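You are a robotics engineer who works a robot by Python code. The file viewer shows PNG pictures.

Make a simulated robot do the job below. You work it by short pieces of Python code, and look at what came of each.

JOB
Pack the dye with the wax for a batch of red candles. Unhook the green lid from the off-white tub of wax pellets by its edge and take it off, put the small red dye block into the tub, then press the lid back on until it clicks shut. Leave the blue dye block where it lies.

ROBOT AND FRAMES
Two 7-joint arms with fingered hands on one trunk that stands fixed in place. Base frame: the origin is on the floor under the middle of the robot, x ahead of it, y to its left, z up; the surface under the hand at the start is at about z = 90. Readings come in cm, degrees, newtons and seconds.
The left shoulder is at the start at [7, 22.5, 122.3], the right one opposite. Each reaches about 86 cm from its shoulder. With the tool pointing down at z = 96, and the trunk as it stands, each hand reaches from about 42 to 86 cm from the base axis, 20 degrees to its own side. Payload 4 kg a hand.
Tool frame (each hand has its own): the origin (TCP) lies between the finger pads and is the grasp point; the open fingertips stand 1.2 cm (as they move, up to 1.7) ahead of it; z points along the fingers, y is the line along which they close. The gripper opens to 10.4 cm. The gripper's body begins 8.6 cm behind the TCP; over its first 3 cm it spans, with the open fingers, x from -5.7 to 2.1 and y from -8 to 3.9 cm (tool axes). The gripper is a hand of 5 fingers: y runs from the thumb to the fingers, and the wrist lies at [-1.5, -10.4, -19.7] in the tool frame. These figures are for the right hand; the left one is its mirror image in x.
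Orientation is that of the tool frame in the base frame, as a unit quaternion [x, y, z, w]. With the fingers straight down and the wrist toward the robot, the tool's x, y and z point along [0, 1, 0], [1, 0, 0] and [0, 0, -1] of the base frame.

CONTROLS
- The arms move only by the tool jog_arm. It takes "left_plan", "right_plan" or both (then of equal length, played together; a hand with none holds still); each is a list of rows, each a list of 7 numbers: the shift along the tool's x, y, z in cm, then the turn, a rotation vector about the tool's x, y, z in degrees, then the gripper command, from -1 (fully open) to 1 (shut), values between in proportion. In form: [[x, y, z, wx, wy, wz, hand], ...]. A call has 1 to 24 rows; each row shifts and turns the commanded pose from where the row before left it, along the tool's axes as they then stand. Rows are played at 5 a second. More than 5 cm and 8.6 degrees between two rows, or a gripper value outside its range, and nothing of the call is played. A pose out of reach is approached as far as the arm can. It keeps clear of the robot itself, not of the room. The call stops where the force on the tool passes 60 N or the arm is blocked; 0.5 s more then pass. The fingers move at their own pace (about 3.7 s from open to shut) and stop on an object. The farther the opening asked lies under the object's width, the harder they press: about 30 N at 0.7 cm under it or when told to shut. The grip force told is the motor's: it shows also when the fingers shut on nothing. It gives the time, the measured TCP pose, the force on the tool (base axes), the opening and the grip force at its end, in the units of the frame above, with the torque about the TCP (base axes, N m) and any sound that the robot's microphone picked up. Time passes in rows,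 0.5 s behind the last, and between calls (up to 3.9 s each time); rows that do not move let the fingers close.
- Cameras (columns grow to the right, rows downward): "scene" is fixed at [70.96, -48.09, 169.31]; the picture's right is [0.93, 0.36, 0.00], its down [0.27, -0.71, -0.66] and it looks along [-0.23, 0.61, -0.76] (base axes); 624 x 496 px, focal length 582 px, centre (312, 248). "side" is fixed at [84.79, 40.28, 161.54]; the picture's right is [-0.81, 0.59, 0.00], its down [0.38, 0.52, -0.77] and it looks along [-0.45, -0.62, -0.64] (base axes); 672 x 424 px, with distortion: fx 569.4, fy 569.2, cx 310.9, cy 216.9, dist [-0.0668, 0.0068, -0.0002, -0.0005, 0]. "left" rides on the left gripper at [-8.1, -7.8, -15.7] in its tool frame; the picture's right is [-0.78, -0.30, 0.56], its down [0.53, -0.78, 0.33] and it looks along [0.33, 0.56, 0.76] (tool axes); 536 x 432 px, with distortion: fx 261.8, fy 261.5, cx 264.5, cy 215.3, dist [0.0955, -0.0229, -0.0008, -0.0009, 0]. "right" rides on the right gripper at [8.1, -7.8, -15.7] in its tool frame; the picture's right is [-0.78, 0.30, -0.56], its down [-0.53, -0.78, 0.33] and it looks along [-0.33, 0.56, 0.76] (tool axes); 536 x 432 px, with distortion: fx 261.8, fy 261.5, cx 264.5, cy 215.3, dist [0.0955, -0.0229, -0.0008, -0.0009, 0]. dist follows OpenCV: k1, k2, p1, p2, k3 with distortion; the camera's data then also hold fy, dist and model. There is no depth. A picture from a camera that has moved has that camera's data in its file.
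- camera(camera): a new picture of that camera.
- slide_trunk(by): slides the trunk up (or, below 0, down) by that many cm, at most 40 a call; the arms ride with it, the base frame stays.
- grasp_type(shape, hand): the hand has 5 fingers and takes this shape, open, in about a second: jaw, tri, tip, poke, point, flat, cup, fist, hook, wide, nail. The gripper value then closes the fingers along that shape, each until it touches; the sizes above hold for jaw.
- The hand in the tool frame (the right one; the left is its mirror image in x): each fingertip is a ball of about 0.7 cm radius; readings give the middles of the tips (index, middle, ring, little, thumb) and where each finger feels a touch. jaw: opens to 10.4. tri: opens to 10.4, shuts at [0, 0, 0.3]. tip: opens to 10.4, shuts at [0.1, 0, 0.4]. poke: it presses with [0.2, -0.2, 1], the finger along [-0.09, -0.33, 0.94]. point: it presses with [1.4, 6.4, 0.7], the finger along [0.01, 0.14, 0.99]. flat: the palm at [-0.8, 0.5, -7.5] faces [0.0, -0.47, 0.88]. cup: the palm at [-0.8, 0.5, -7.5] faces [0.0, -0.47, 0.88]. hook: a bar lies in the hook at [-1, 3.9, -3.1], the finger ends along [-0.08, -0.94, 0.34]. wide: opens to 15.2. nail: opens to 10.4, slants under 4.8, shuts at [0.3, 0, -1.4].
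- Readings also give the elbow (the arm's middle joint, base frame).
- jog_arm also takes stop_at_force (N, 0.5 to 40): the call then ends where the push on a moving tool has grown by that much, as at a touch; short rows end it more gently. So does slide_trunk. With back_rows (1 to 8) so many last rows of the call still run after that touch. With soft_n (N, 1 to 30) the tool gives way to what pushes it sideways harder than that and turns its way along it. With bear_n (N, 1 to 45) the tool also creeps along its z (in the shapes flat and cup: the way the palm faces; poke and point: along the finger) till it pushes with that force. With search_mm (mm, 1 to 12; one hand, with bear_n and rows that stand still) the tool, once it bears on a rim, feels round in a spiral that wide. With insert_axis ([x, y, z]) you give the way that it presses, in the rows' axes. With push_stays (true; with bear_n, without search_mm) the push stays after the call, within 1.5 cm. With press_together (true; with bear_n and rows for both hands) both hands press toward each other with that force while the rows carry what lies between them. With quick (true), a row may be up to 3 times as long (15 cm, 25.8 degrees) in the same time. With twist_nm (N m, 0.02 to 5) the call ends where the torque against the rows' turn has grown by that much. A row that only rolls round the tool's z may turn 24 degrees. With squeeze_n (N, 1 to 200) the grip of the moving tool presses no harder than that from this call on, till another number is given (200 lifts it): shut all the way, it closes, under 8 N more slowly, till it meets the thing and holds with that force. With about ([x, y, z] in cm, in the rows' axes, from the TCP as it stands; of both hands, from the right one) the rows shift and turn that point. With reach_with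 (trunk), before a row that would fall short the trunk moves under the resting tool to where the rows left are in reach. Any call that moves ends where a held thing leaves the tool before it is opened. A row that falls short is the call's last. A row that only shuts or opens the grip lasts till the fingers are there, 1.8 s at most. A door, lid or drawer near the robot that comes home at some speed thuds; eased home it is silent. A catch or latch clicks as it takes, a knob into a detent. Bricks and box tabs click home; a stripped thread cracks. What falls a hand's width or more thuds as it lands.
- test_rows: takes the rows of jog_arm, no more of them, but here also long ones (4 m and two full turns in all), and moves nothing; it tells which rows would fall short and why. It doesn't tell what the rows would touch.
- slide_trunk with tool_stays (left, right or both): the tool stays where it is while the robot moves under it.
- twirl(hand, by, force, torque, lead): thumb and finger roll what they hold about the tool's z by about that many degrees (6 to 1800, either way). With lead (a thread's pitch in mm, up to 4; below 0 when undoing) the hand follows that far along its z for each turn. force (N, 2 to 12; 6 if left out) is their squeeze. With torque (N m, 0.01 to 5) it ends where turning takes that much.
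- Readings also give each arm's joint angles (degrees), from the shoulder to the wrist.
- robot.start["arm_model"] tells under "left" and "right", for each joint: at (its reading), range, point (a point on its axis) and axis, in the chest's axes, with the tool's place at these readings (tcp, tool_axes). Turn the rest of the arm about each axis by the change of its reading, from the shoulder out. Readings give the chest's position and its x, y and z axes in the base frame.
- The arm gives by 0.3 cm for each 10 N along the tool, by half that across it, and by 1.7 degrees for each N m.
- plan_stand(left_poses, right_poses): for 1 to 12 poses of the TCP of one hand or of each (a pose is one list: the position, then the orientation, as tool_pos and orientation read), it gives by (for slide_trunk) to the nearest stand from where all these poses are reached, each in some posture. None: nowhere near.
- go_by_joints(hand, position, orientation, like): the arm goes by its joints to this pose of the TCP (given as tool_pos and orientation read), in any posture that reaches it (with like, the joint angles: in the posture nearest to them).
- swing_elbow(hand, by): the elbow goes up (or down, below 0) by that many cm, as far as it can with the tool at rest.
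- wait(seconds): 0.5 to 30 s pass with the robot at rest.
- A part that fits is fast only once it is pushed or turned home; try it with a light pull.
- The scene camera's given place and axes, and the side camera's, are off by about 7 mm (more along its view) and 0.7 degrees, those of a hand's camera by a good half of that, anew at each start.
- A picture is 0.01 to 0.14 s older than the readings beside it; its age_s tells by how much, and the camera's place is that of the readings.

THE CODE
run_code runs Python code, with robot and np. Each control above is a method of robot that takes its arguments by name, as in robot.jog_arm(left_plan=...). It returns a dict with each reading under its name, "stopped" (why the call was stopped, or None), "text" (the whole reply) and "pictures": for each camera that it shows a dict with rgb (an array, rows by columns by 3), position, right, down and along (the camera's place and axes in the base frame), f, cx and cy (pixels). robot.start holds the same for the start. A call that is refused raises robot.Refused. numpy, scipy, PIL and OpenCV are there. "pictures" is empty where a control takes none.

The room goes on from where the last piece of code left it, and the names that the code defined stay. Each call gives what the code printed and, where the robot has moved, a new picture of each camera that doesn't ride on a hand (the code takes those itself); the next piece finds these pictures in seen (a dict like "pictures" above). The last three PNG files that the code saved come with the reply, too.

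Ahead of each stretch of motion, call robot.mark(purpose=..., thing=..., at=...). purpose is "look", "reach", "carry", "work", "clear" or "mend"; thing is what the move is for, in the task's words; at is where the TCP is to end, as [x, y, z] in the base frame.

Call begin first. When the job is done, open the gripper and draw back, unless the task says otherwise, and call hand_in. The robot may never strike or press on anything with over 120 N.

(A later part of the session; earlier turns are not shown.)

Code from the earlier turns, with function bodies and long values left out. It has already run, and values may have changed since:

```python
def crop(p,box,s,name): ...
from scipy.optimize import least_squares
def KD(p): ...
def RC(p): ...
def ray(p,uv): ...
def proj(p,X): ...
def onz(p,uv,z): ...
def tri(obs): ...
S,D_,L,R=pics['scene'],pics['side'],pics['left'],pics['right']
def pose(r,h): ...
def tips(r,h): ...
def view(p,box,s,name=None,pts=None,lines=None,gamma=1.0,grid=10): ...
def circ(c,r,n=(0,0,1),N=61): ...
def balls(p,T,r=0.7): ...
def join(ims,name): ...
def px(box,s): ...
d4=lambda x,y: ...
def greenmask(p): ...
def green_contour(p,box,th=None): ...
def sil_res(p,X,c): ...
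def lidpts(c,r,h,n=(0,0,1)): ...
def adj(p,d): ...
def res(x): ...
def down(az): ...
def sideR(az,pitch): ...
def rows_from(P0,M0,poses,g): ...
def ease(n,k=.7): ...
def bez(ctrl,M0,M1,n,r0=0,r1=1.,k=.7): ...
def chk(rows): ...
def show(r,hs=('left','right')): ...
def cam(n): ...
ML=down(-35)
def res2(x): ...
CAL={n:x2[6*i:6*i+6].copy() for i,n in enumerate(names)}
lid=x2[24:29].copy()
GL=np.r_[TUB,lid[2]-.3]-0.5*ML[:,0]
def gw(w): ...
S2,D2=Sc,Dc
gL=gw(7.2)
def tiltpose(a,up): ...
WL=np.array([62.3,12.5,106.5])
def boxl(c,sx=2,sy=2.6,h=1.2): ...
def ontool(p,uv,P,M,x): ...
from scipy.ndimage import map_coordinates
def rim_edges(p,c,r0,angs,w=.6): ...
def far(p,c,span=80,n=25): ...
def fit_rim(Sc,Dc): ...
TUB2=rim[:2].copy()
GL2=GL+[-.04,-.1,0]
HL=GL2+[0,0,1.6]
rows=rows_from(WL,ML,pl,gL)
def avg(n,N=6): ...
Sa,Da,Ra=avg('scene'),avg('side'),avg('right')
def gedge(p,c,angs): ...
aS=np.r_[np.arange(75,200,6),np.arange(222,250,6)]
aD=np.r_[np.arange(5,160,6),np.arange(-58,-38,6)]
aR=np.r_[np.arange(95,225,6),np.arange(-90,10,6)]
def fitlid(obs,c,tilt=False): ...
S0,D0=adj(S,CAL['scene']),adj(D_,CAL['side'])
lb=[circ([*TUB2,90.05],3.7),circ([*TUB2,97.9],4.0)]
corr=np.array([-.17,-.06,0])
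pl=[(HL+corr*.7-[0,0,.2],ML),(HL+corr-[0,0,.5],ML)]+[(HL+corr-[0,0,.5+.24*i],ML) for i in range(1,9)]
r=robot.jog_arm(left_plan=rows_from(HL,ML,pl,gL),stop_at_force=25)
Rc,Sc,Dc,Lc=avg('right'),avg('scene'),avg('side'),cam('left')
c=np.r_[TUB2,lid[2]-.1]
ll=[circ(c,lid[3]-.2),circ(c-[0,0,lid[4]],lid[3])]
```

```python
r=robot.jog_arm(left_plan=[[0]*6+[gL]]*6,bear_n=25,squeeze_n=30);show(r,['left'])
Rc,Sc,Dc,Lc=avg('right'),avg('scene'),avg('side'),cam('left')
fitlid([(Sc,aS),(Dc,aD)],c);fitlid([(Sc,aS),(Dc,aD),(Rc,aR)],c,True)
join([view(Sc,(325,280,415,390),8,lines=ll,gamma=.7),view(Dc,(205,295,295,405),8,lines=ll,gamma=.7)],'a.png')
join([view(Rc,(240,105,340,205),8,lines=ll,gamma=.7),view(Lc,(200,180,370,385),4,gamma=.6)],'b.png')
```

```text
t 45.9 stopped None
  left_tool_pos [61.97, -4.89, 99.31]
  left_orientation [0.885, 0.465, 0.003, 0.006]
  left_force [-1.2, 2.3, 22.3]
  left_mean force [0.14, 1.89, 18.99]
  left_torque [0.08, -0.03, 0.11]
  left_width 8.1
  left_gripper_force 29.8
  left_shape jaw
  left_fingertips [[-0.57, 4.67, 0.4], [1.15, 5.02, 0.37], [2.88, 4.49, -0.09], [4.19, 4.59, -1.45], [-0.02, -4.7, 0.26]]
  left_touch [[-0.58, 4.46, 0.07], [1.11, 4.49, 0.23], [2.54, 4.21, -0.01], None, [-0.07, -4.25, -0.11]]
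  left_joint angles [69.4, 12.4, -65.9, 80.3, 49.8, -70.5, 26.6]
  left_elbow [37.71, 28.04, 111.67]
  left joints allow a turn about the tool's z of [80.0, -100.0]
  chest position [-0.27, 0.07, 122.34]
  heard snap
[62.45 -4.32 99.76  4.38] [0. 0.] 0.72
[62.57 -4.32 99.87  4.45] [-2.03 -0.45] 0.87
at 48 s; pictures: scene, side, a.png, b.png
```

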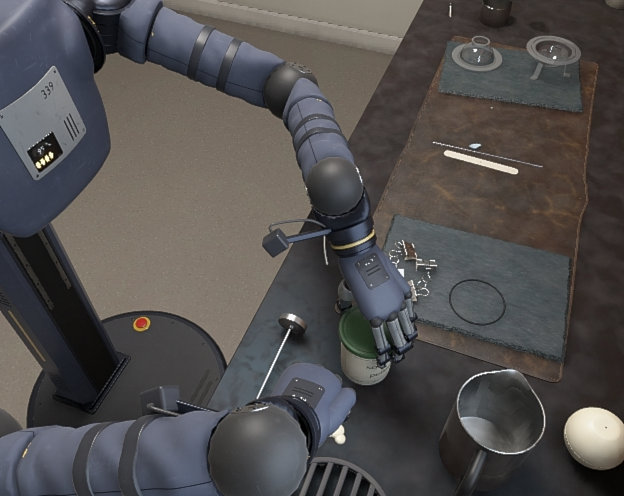

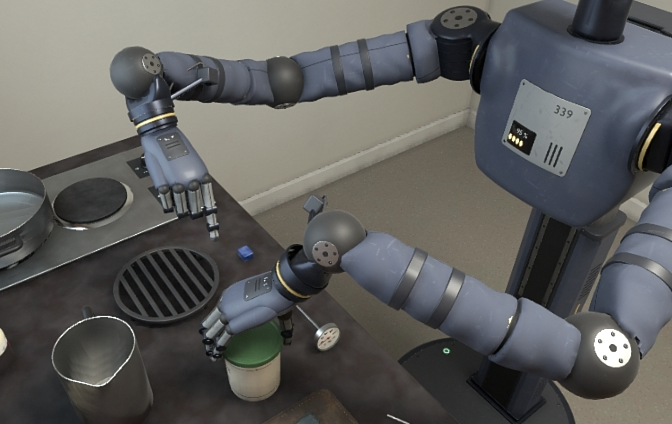

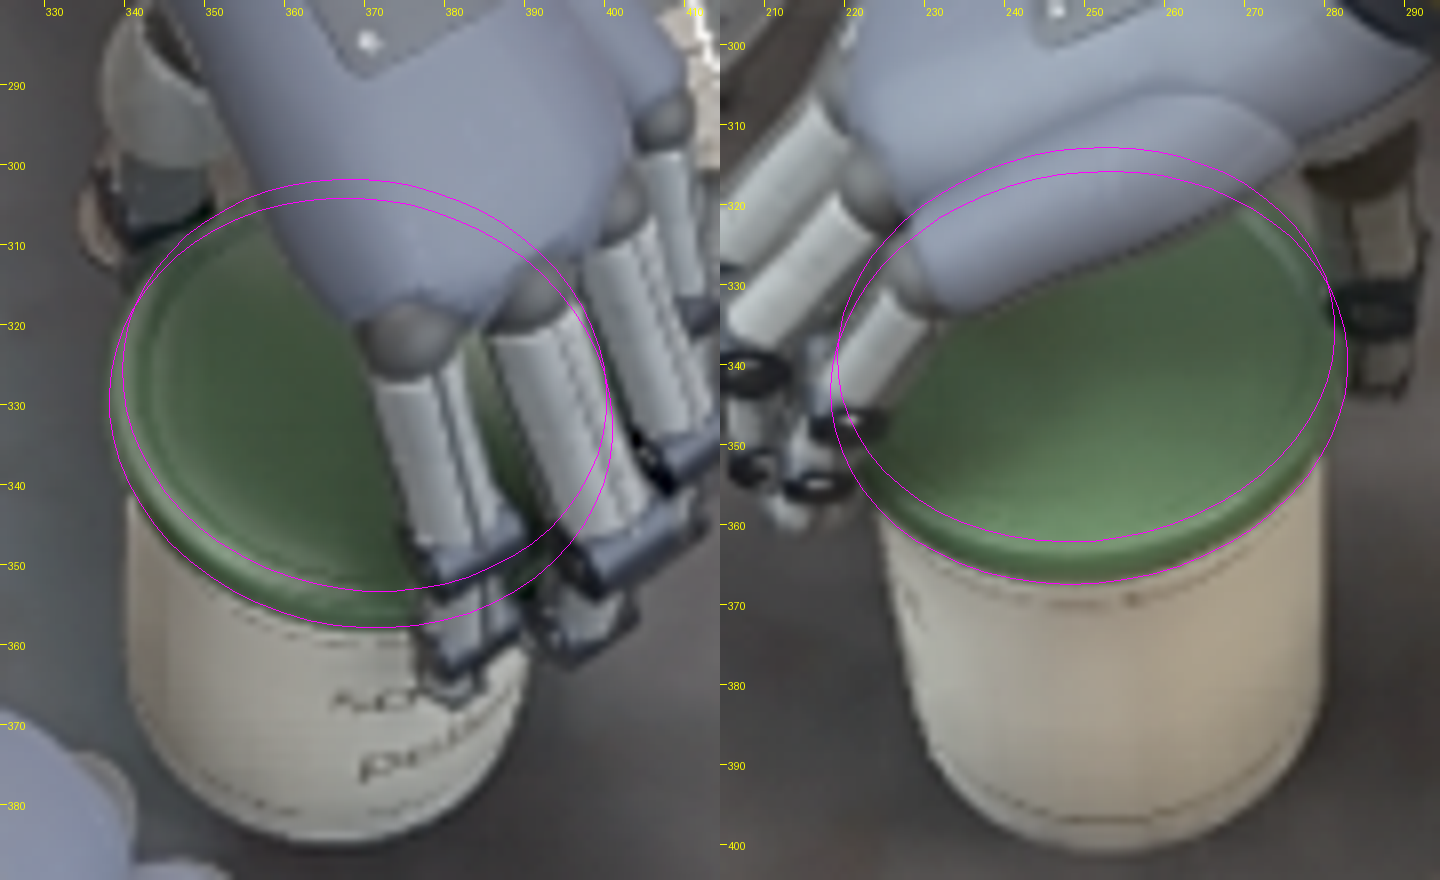

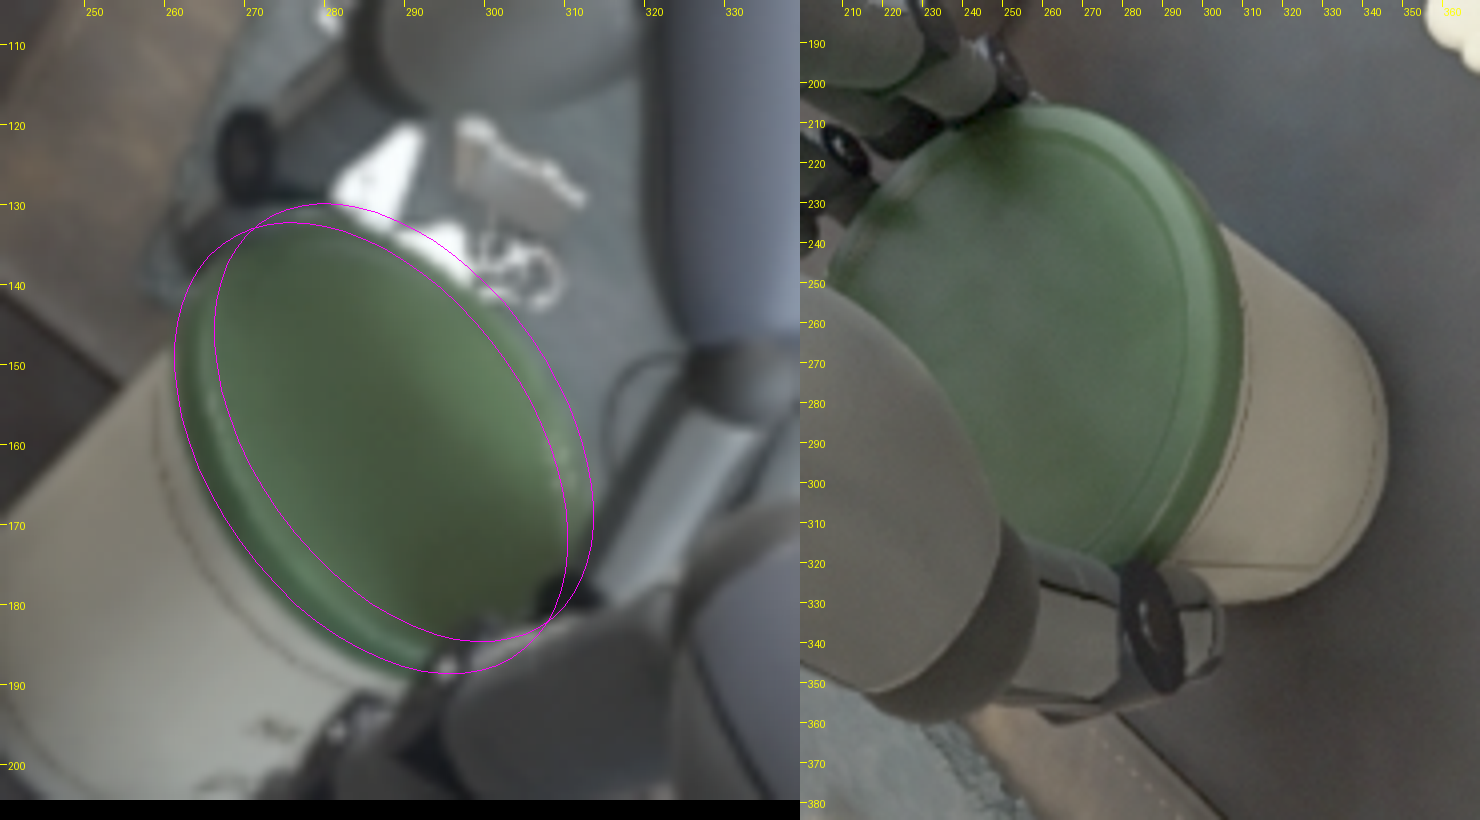

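```python
Sp,Dp,Rp=Sc,Dc,Rc
robot.mark(purpose='work',thing='green lid',at=[62.1,-4.8,100.2])
r=robot.jog_arm(left_plan=[[0,0,-.25,0,0,0,gL]]*4,squeeze_n=20);show(r,['left'])
z=r['left_tool_pos'][2]
if z<99.95:
    need=(100.15-z)+max(r['left_force'][2],0)*.05
    r=robot.jog_arm(left_plan=[[0,0,-need/4,0,0,0,gL]]*4);print(need);show(r,['left'])
Rc,Sc,Dc,Lc=avg('right'),avg('scene'),avg('side'),cam('left')
fitlid([(Sc,aS),(Dc,aD)],c+[0,0,.6])
join([view(Dp,(205,295,295,410),7,lines=ll+lb,gamma=.7),view(Dc,(205,295,295,410),7,lines=ll+lb,gamma=.7)],'a.png')
join([view(Rp,(225,110,330,215),7,lines=ll+lb,gamma=.7),view(Rc,(225,110,330,215),7,lines=ll+lb,gamma=.7)],'b.png')
```

```text
t 48.9 stopped None
  left_tool_pos [62.0, -4.88, 98.83]
  left_orientation [0.886, 0.463, 0.0, 0.002]
  left_force [-0.2, 0.3, 1.6]
  left_torque [-0.1, 0.04, 0.02]
  left_width 7.94
  left_gripper_force 20.5
  left_shape jaw
  left_fingertips [[-0.66, 4.79, 0.41], [1.05, 4.87, 0.38], [2.8, 4.63, 0.01], [4.19, 4.59, -1.45], [-0.14, -4.62, 0.28]]
  left_touch [[-0.66, 4.44, -0.32], [1.06, 4.58, -0.27], [2.7, 4.34, -0.3], None, [-0.03, -4.22, -0.41]]
  left_joint angles [69.1, 12.6, -65.8, 80.7, 49.8, -70.8, 26.6]
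  left_elbow [37.98, 27.91, 111.87]
  left joints allow a turn about the tool's z of [80.0, -100.0]
  chest position [0.02, -0.05, 122.51]
1.4000000000000075
t 50.3 stopped None
  left_tool_pos [61.95, -4.8, 100.28]
  left_orientation [0.886, 0.464, 0.0, 0.001]
  left_force [0.1, 0.0, -1.9]
  left_torque [-0.02, 0.03, 0.01]
  left_width 7.95
  left_gripper_force 19.7
  left_shape jaw
  left_fingertips [[-0.66, 4.79, 0.41], [1.05, 4.87, 0.38], [2.8, 4.63, 0.01], [4.19, 4.59, -1.45], [-0.14, -4.62, 0.28]]
  left_touch [[-0.61, 4.33, -0.26], [0.94, 4.53, -0.19], [2.61, 4.32, -0.43], None, [0.01, -4.25, -0.36]]
  left_joint angles [70.3, 12.4, -65.1, 80.8, 50.6, -72.2, 26.5]
  left_elbow [37.87, 28.07, 112.2]
  left joints allow a turn about the tool's z of [80.0, -100.0]
  chest position [0.04, -0.05, 122.51]
[ 62.59  -4.23 101.14   4.41] [0. 0.] 0.76
at 52 s; pictures: scene, side, a.png, b.png
```

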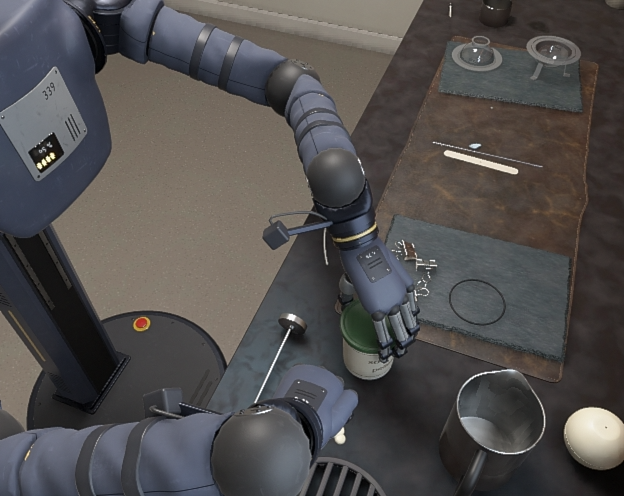

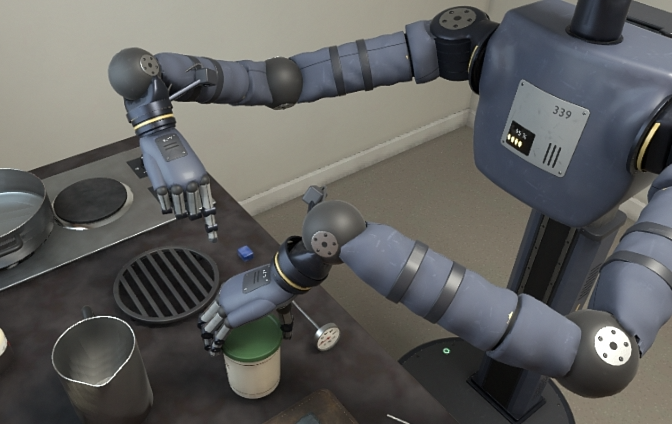

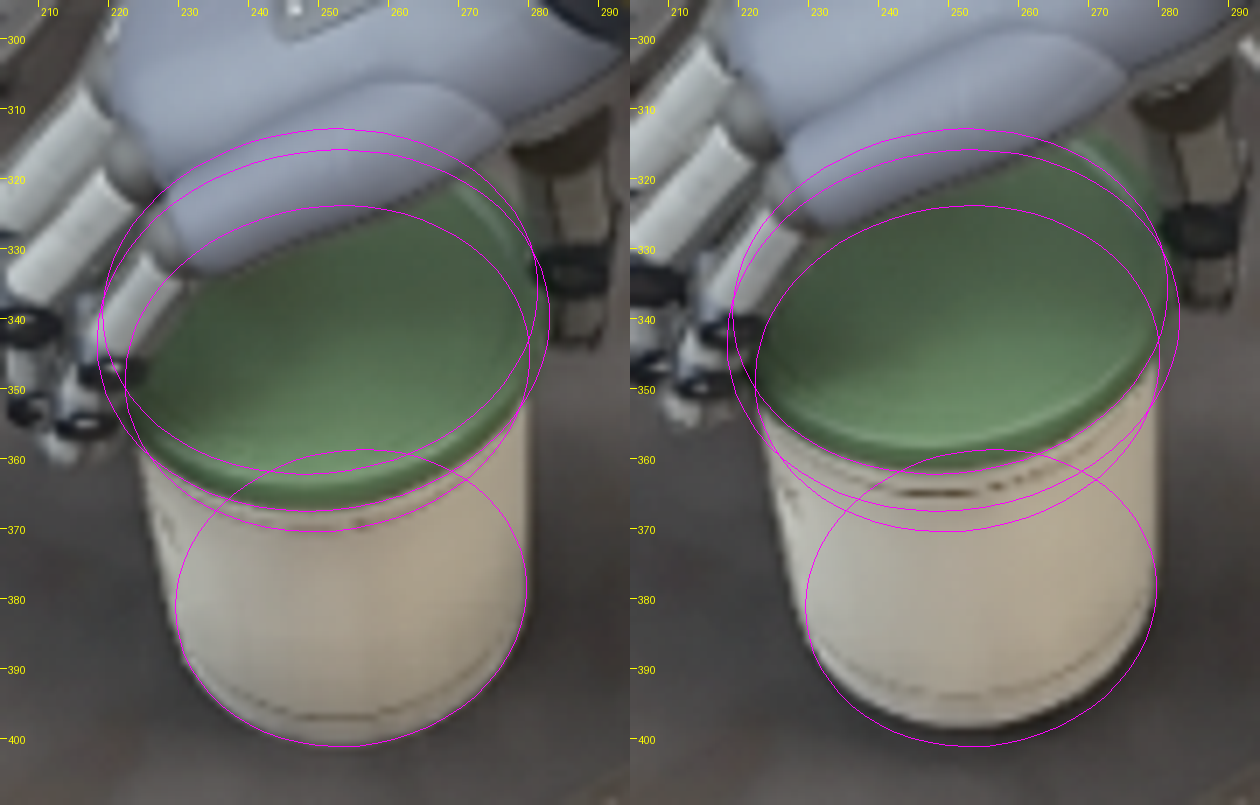

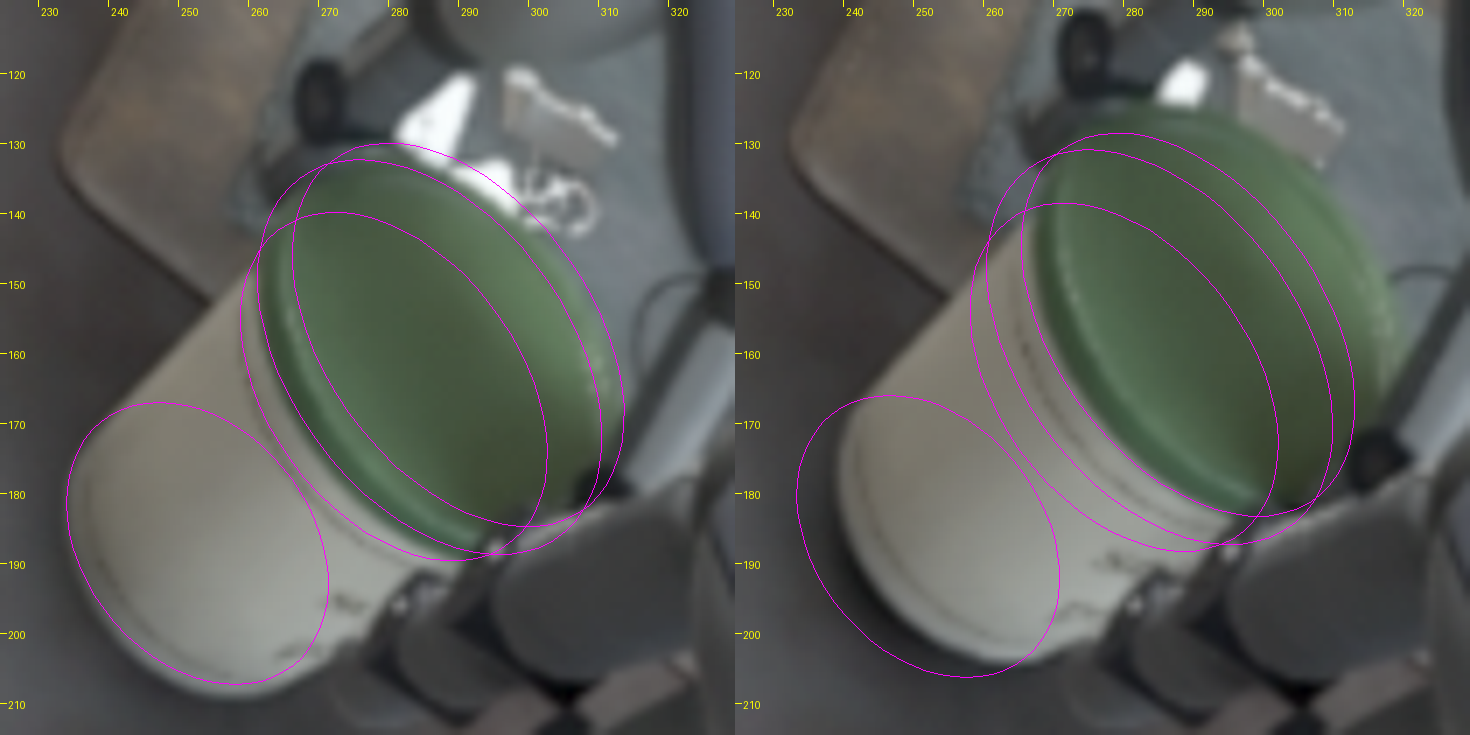

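```python
robot.mark(purpose='carry',thing='off-white tub of wax pellets',at=[62.0,-4.85,98.9])
r=robot.jog_arm(left_plan=[[0,0,d,0,0,0,gL] for d in(.3,.4,.3,.2,.15)]);show(r,['left'])
robot.mark(purpose='clear',thing='green lid',at=[58.,12.,114.])
r=robot.jog_arm(left_plan=[[0]*6+[-1]]);show(r,['left'])
if not any(r.get('left_touch') or []):
    P,_=pose(r,'left')
    pl=bez([P,P+[0,0,8],P+[0,3,13],[58,12,114]],ML,ML,12)
    print(np.array([p for p,_ in pl])[:4]-P)
    r=robot.jog_arm(left_plan=rows_from(P,ML,pl,-1));show(r)
Rc,Sc,Dc=avg('right'),avg('scene'),avg('side')
aA=np.arange(0,360,6)
fitlid([(S0,aA),(D0,aA)],lid[:3],True);fitlid([(Sc,aA),(Dc,aA)],c,True)
join([view(S0,(325,285,415,395),7,gamma=.8),view(Sc,(325,285,415,395),7,gamma=.8)],'a.png')
join([view(D0,(205,300,295,410),7,gamma=.8),view(Dc,(205,300,295,410),7,gamma=.8),view(Rc,(225,110,330,220),7,gamma=.8)],'b.png')
```

```text
t 53.3 stopped None
  left_tool_pos [62.13, -4.62, 98.9]
  left_orientation [0.886, 0.464, 0.001, 0.002]
  left_force [-0.5, 0.0, -0.4]
  left_torque [0.0, 0.06, 0.0]
  left_width 7.95
  left_gripper_force 19.9
  left_shape jaw
  left_fingertips [[-0.6, 4.7, 0.47], [1.05, 4.87, 0.38], [2.8, 4.63, 0.01], [4.19, 4.59, -1.45], [-0.14, -4.62, 0.28]]
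  left_touch [[-0.57, 4.37, -0.35], [1.05, 4.65, -0.33], [2.58, 4.24, -0.33], None, [-0.01, -4.18, -0.4]]
  left_joint angles [69.1, 12.4, -65.6, 80.4, 49.7, -71.0, 26.4]
  left_elbow [37.76, 28.04, 111.28]
  left joints allow a turn about the tool's z of [80.0, -100.0]
  chest position [0.02, -0.04, 122.52]
t 55.1 stopped None
  left_tool_pos [62.14, -4.86, 98.87]
  left_orientation [0.886, 0.463, 0.0, 0.001]
  left_force [0.4, -0.2, 0.3]
  left_mean force [-0.17, 0.24, 0.38]
  left_torque [-0.07, 0.01, 0.02]
  left_width 9.6
  left_gripper_force 0.1
  left_shape jaw
  left_fingertips [[-0.58, 5.84, 0.37], [1.17, 5.89, 0.41], [2.83, 5.96, 0.12], [4.26, 5.49, -1.8], [0.0, -5.79, 0.19]]
  left_joint angles [69.1, 12.3, -65.6, 80.3, 49.6, -70.9, 26.3]
  left_elbow [37.76, 28.04, 111.28]
  left joints allow a turn about the tool's z of [80.0, -100.0]
  chest position [0.03, -0.04, 122.51]
[[-0.    0.01  0.92]
 [-0.    0.1   2.35]
 [-0.03  0.36  4.12]
 [-0.09  0.89  6.05]]
t 58.0 stopped None
  left_tool_pos [57.87, 12.12, 114.0]
  left_orientation [0.886, 0.463, 0.001, 0.002]
  left_force [-0.9, 0.9, -0.3]
  left_torque [-0.02, 0.02, 0.03]
  left_width 9.6
  left_gripper_force 0.0
  left_shape jaw
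  left_fingertips [[-0.58, 5.84, 0.37], [1.17, 5.89, 0.41], [2.83, 5.96, 0.12], [4.26, 5.49, -1.8], [0.0, -5.79, 0.19]]
  left_joint angles [76.6, 35.7, -50.5, 99.2, 69.3, -87.6, 19.1]
  left_elbow [34.46, 40.49, 117.25]
  right_tool_pos [59.92, -24.16, 106.92]
  right_orientation [0.0, 1.0, 0.001, 0.0]
  right_force [0.0, -0.3, -0.2]
  right_torque [-0.02, 0.0, 0.01]
  right_width 9.91
  right_gripper_force 0.0
  right_shape tip
  right_fingertips [[0.03, 5.8, 0.29], [-0.88, -0.39, -4.68], [-2.46, -0.65, -5.52], [-3.55, -0.88, -6.21], [0.04, -5.97, 0.06]]
  right_joint angles [70.6, 35.8, -41.1, 65.7, 93.9, -100.8, -62.7]
  right_elbow [33.69, -40.73, 114.71]
  left joints allow a turn about the tool's z of [110.0, -160.0]
  chest position [0.02, -0.02, 122.5]
[ 62.62  -4.15 100.06   4.55] [0.62 0.78] 0.64
[ 62.73  -4.14 100.07   4.56] [0.36 0.69] 0.58
at 60 s; pictures: scene, side, a.png, b.png
```

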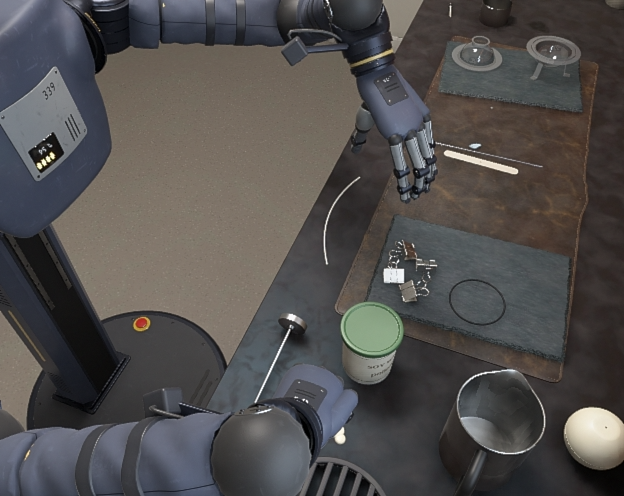

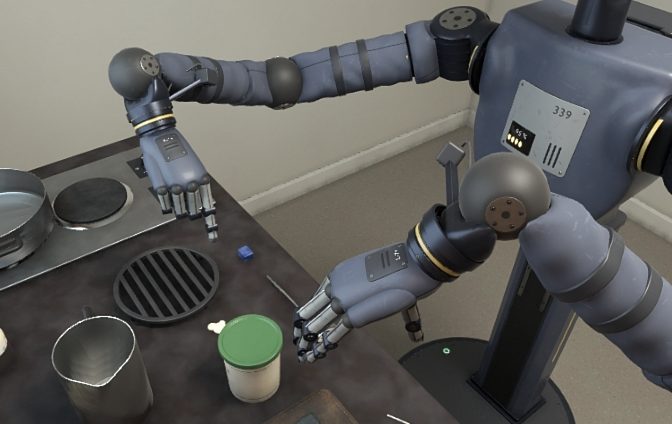

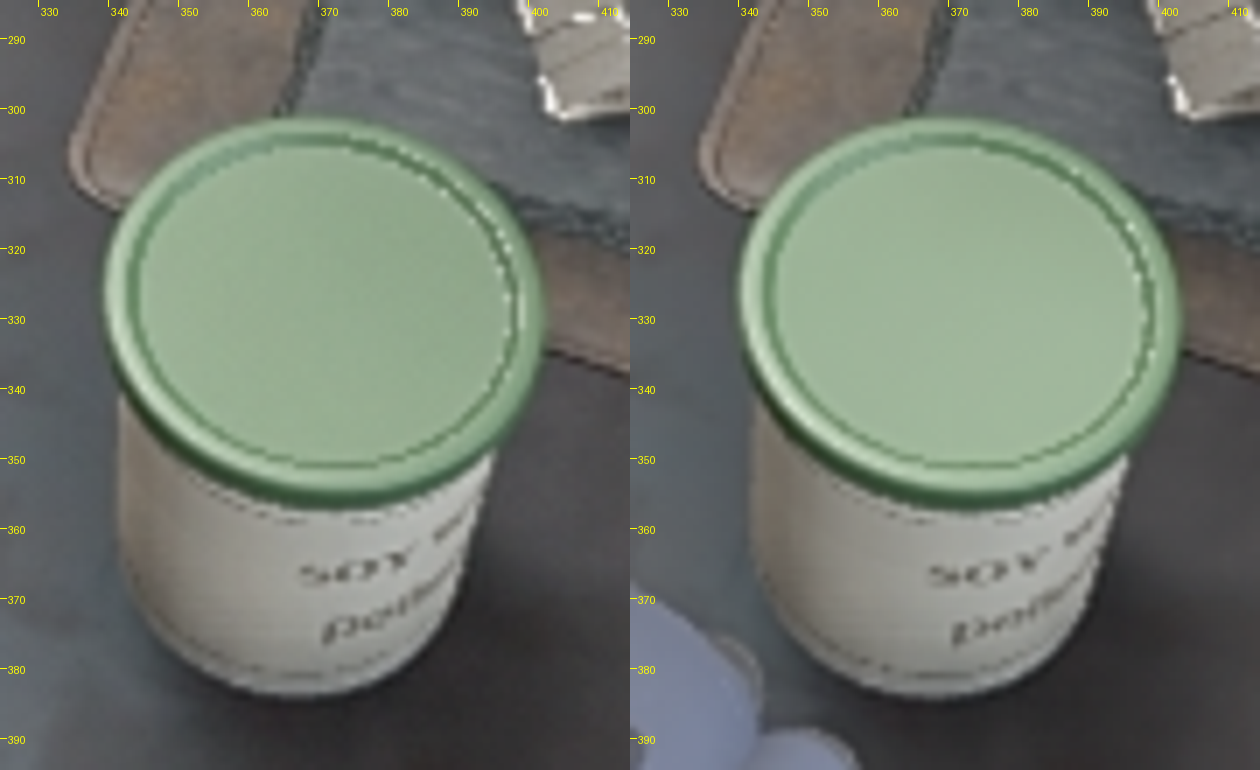

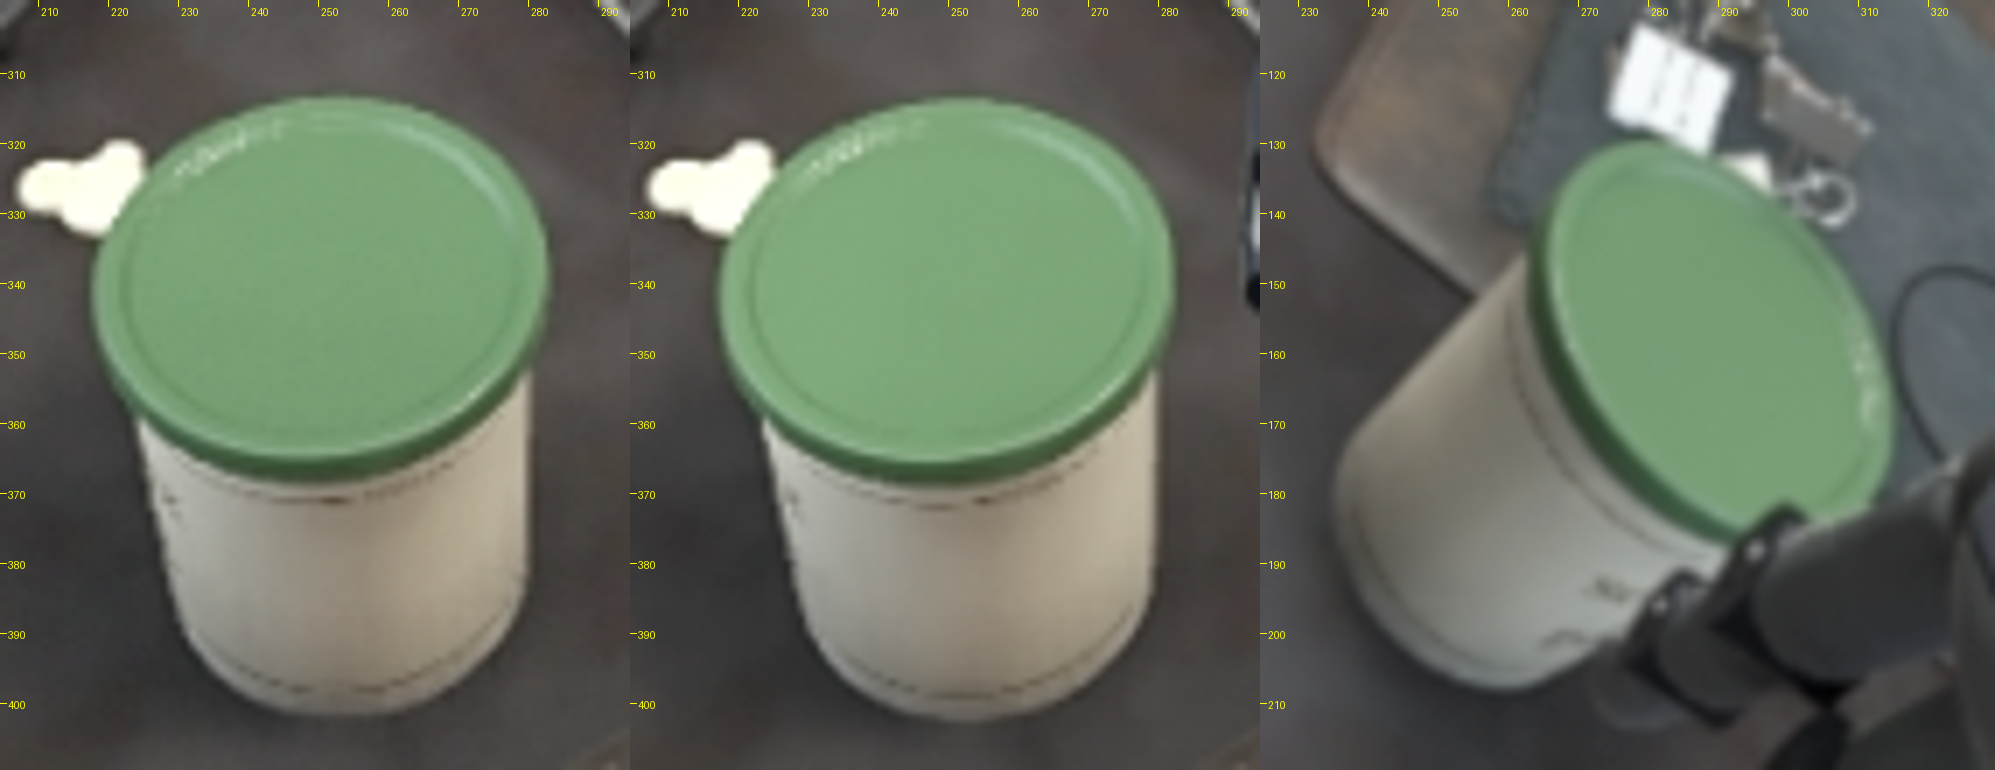

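Request:
hand_in()

```text
Handed in.
```

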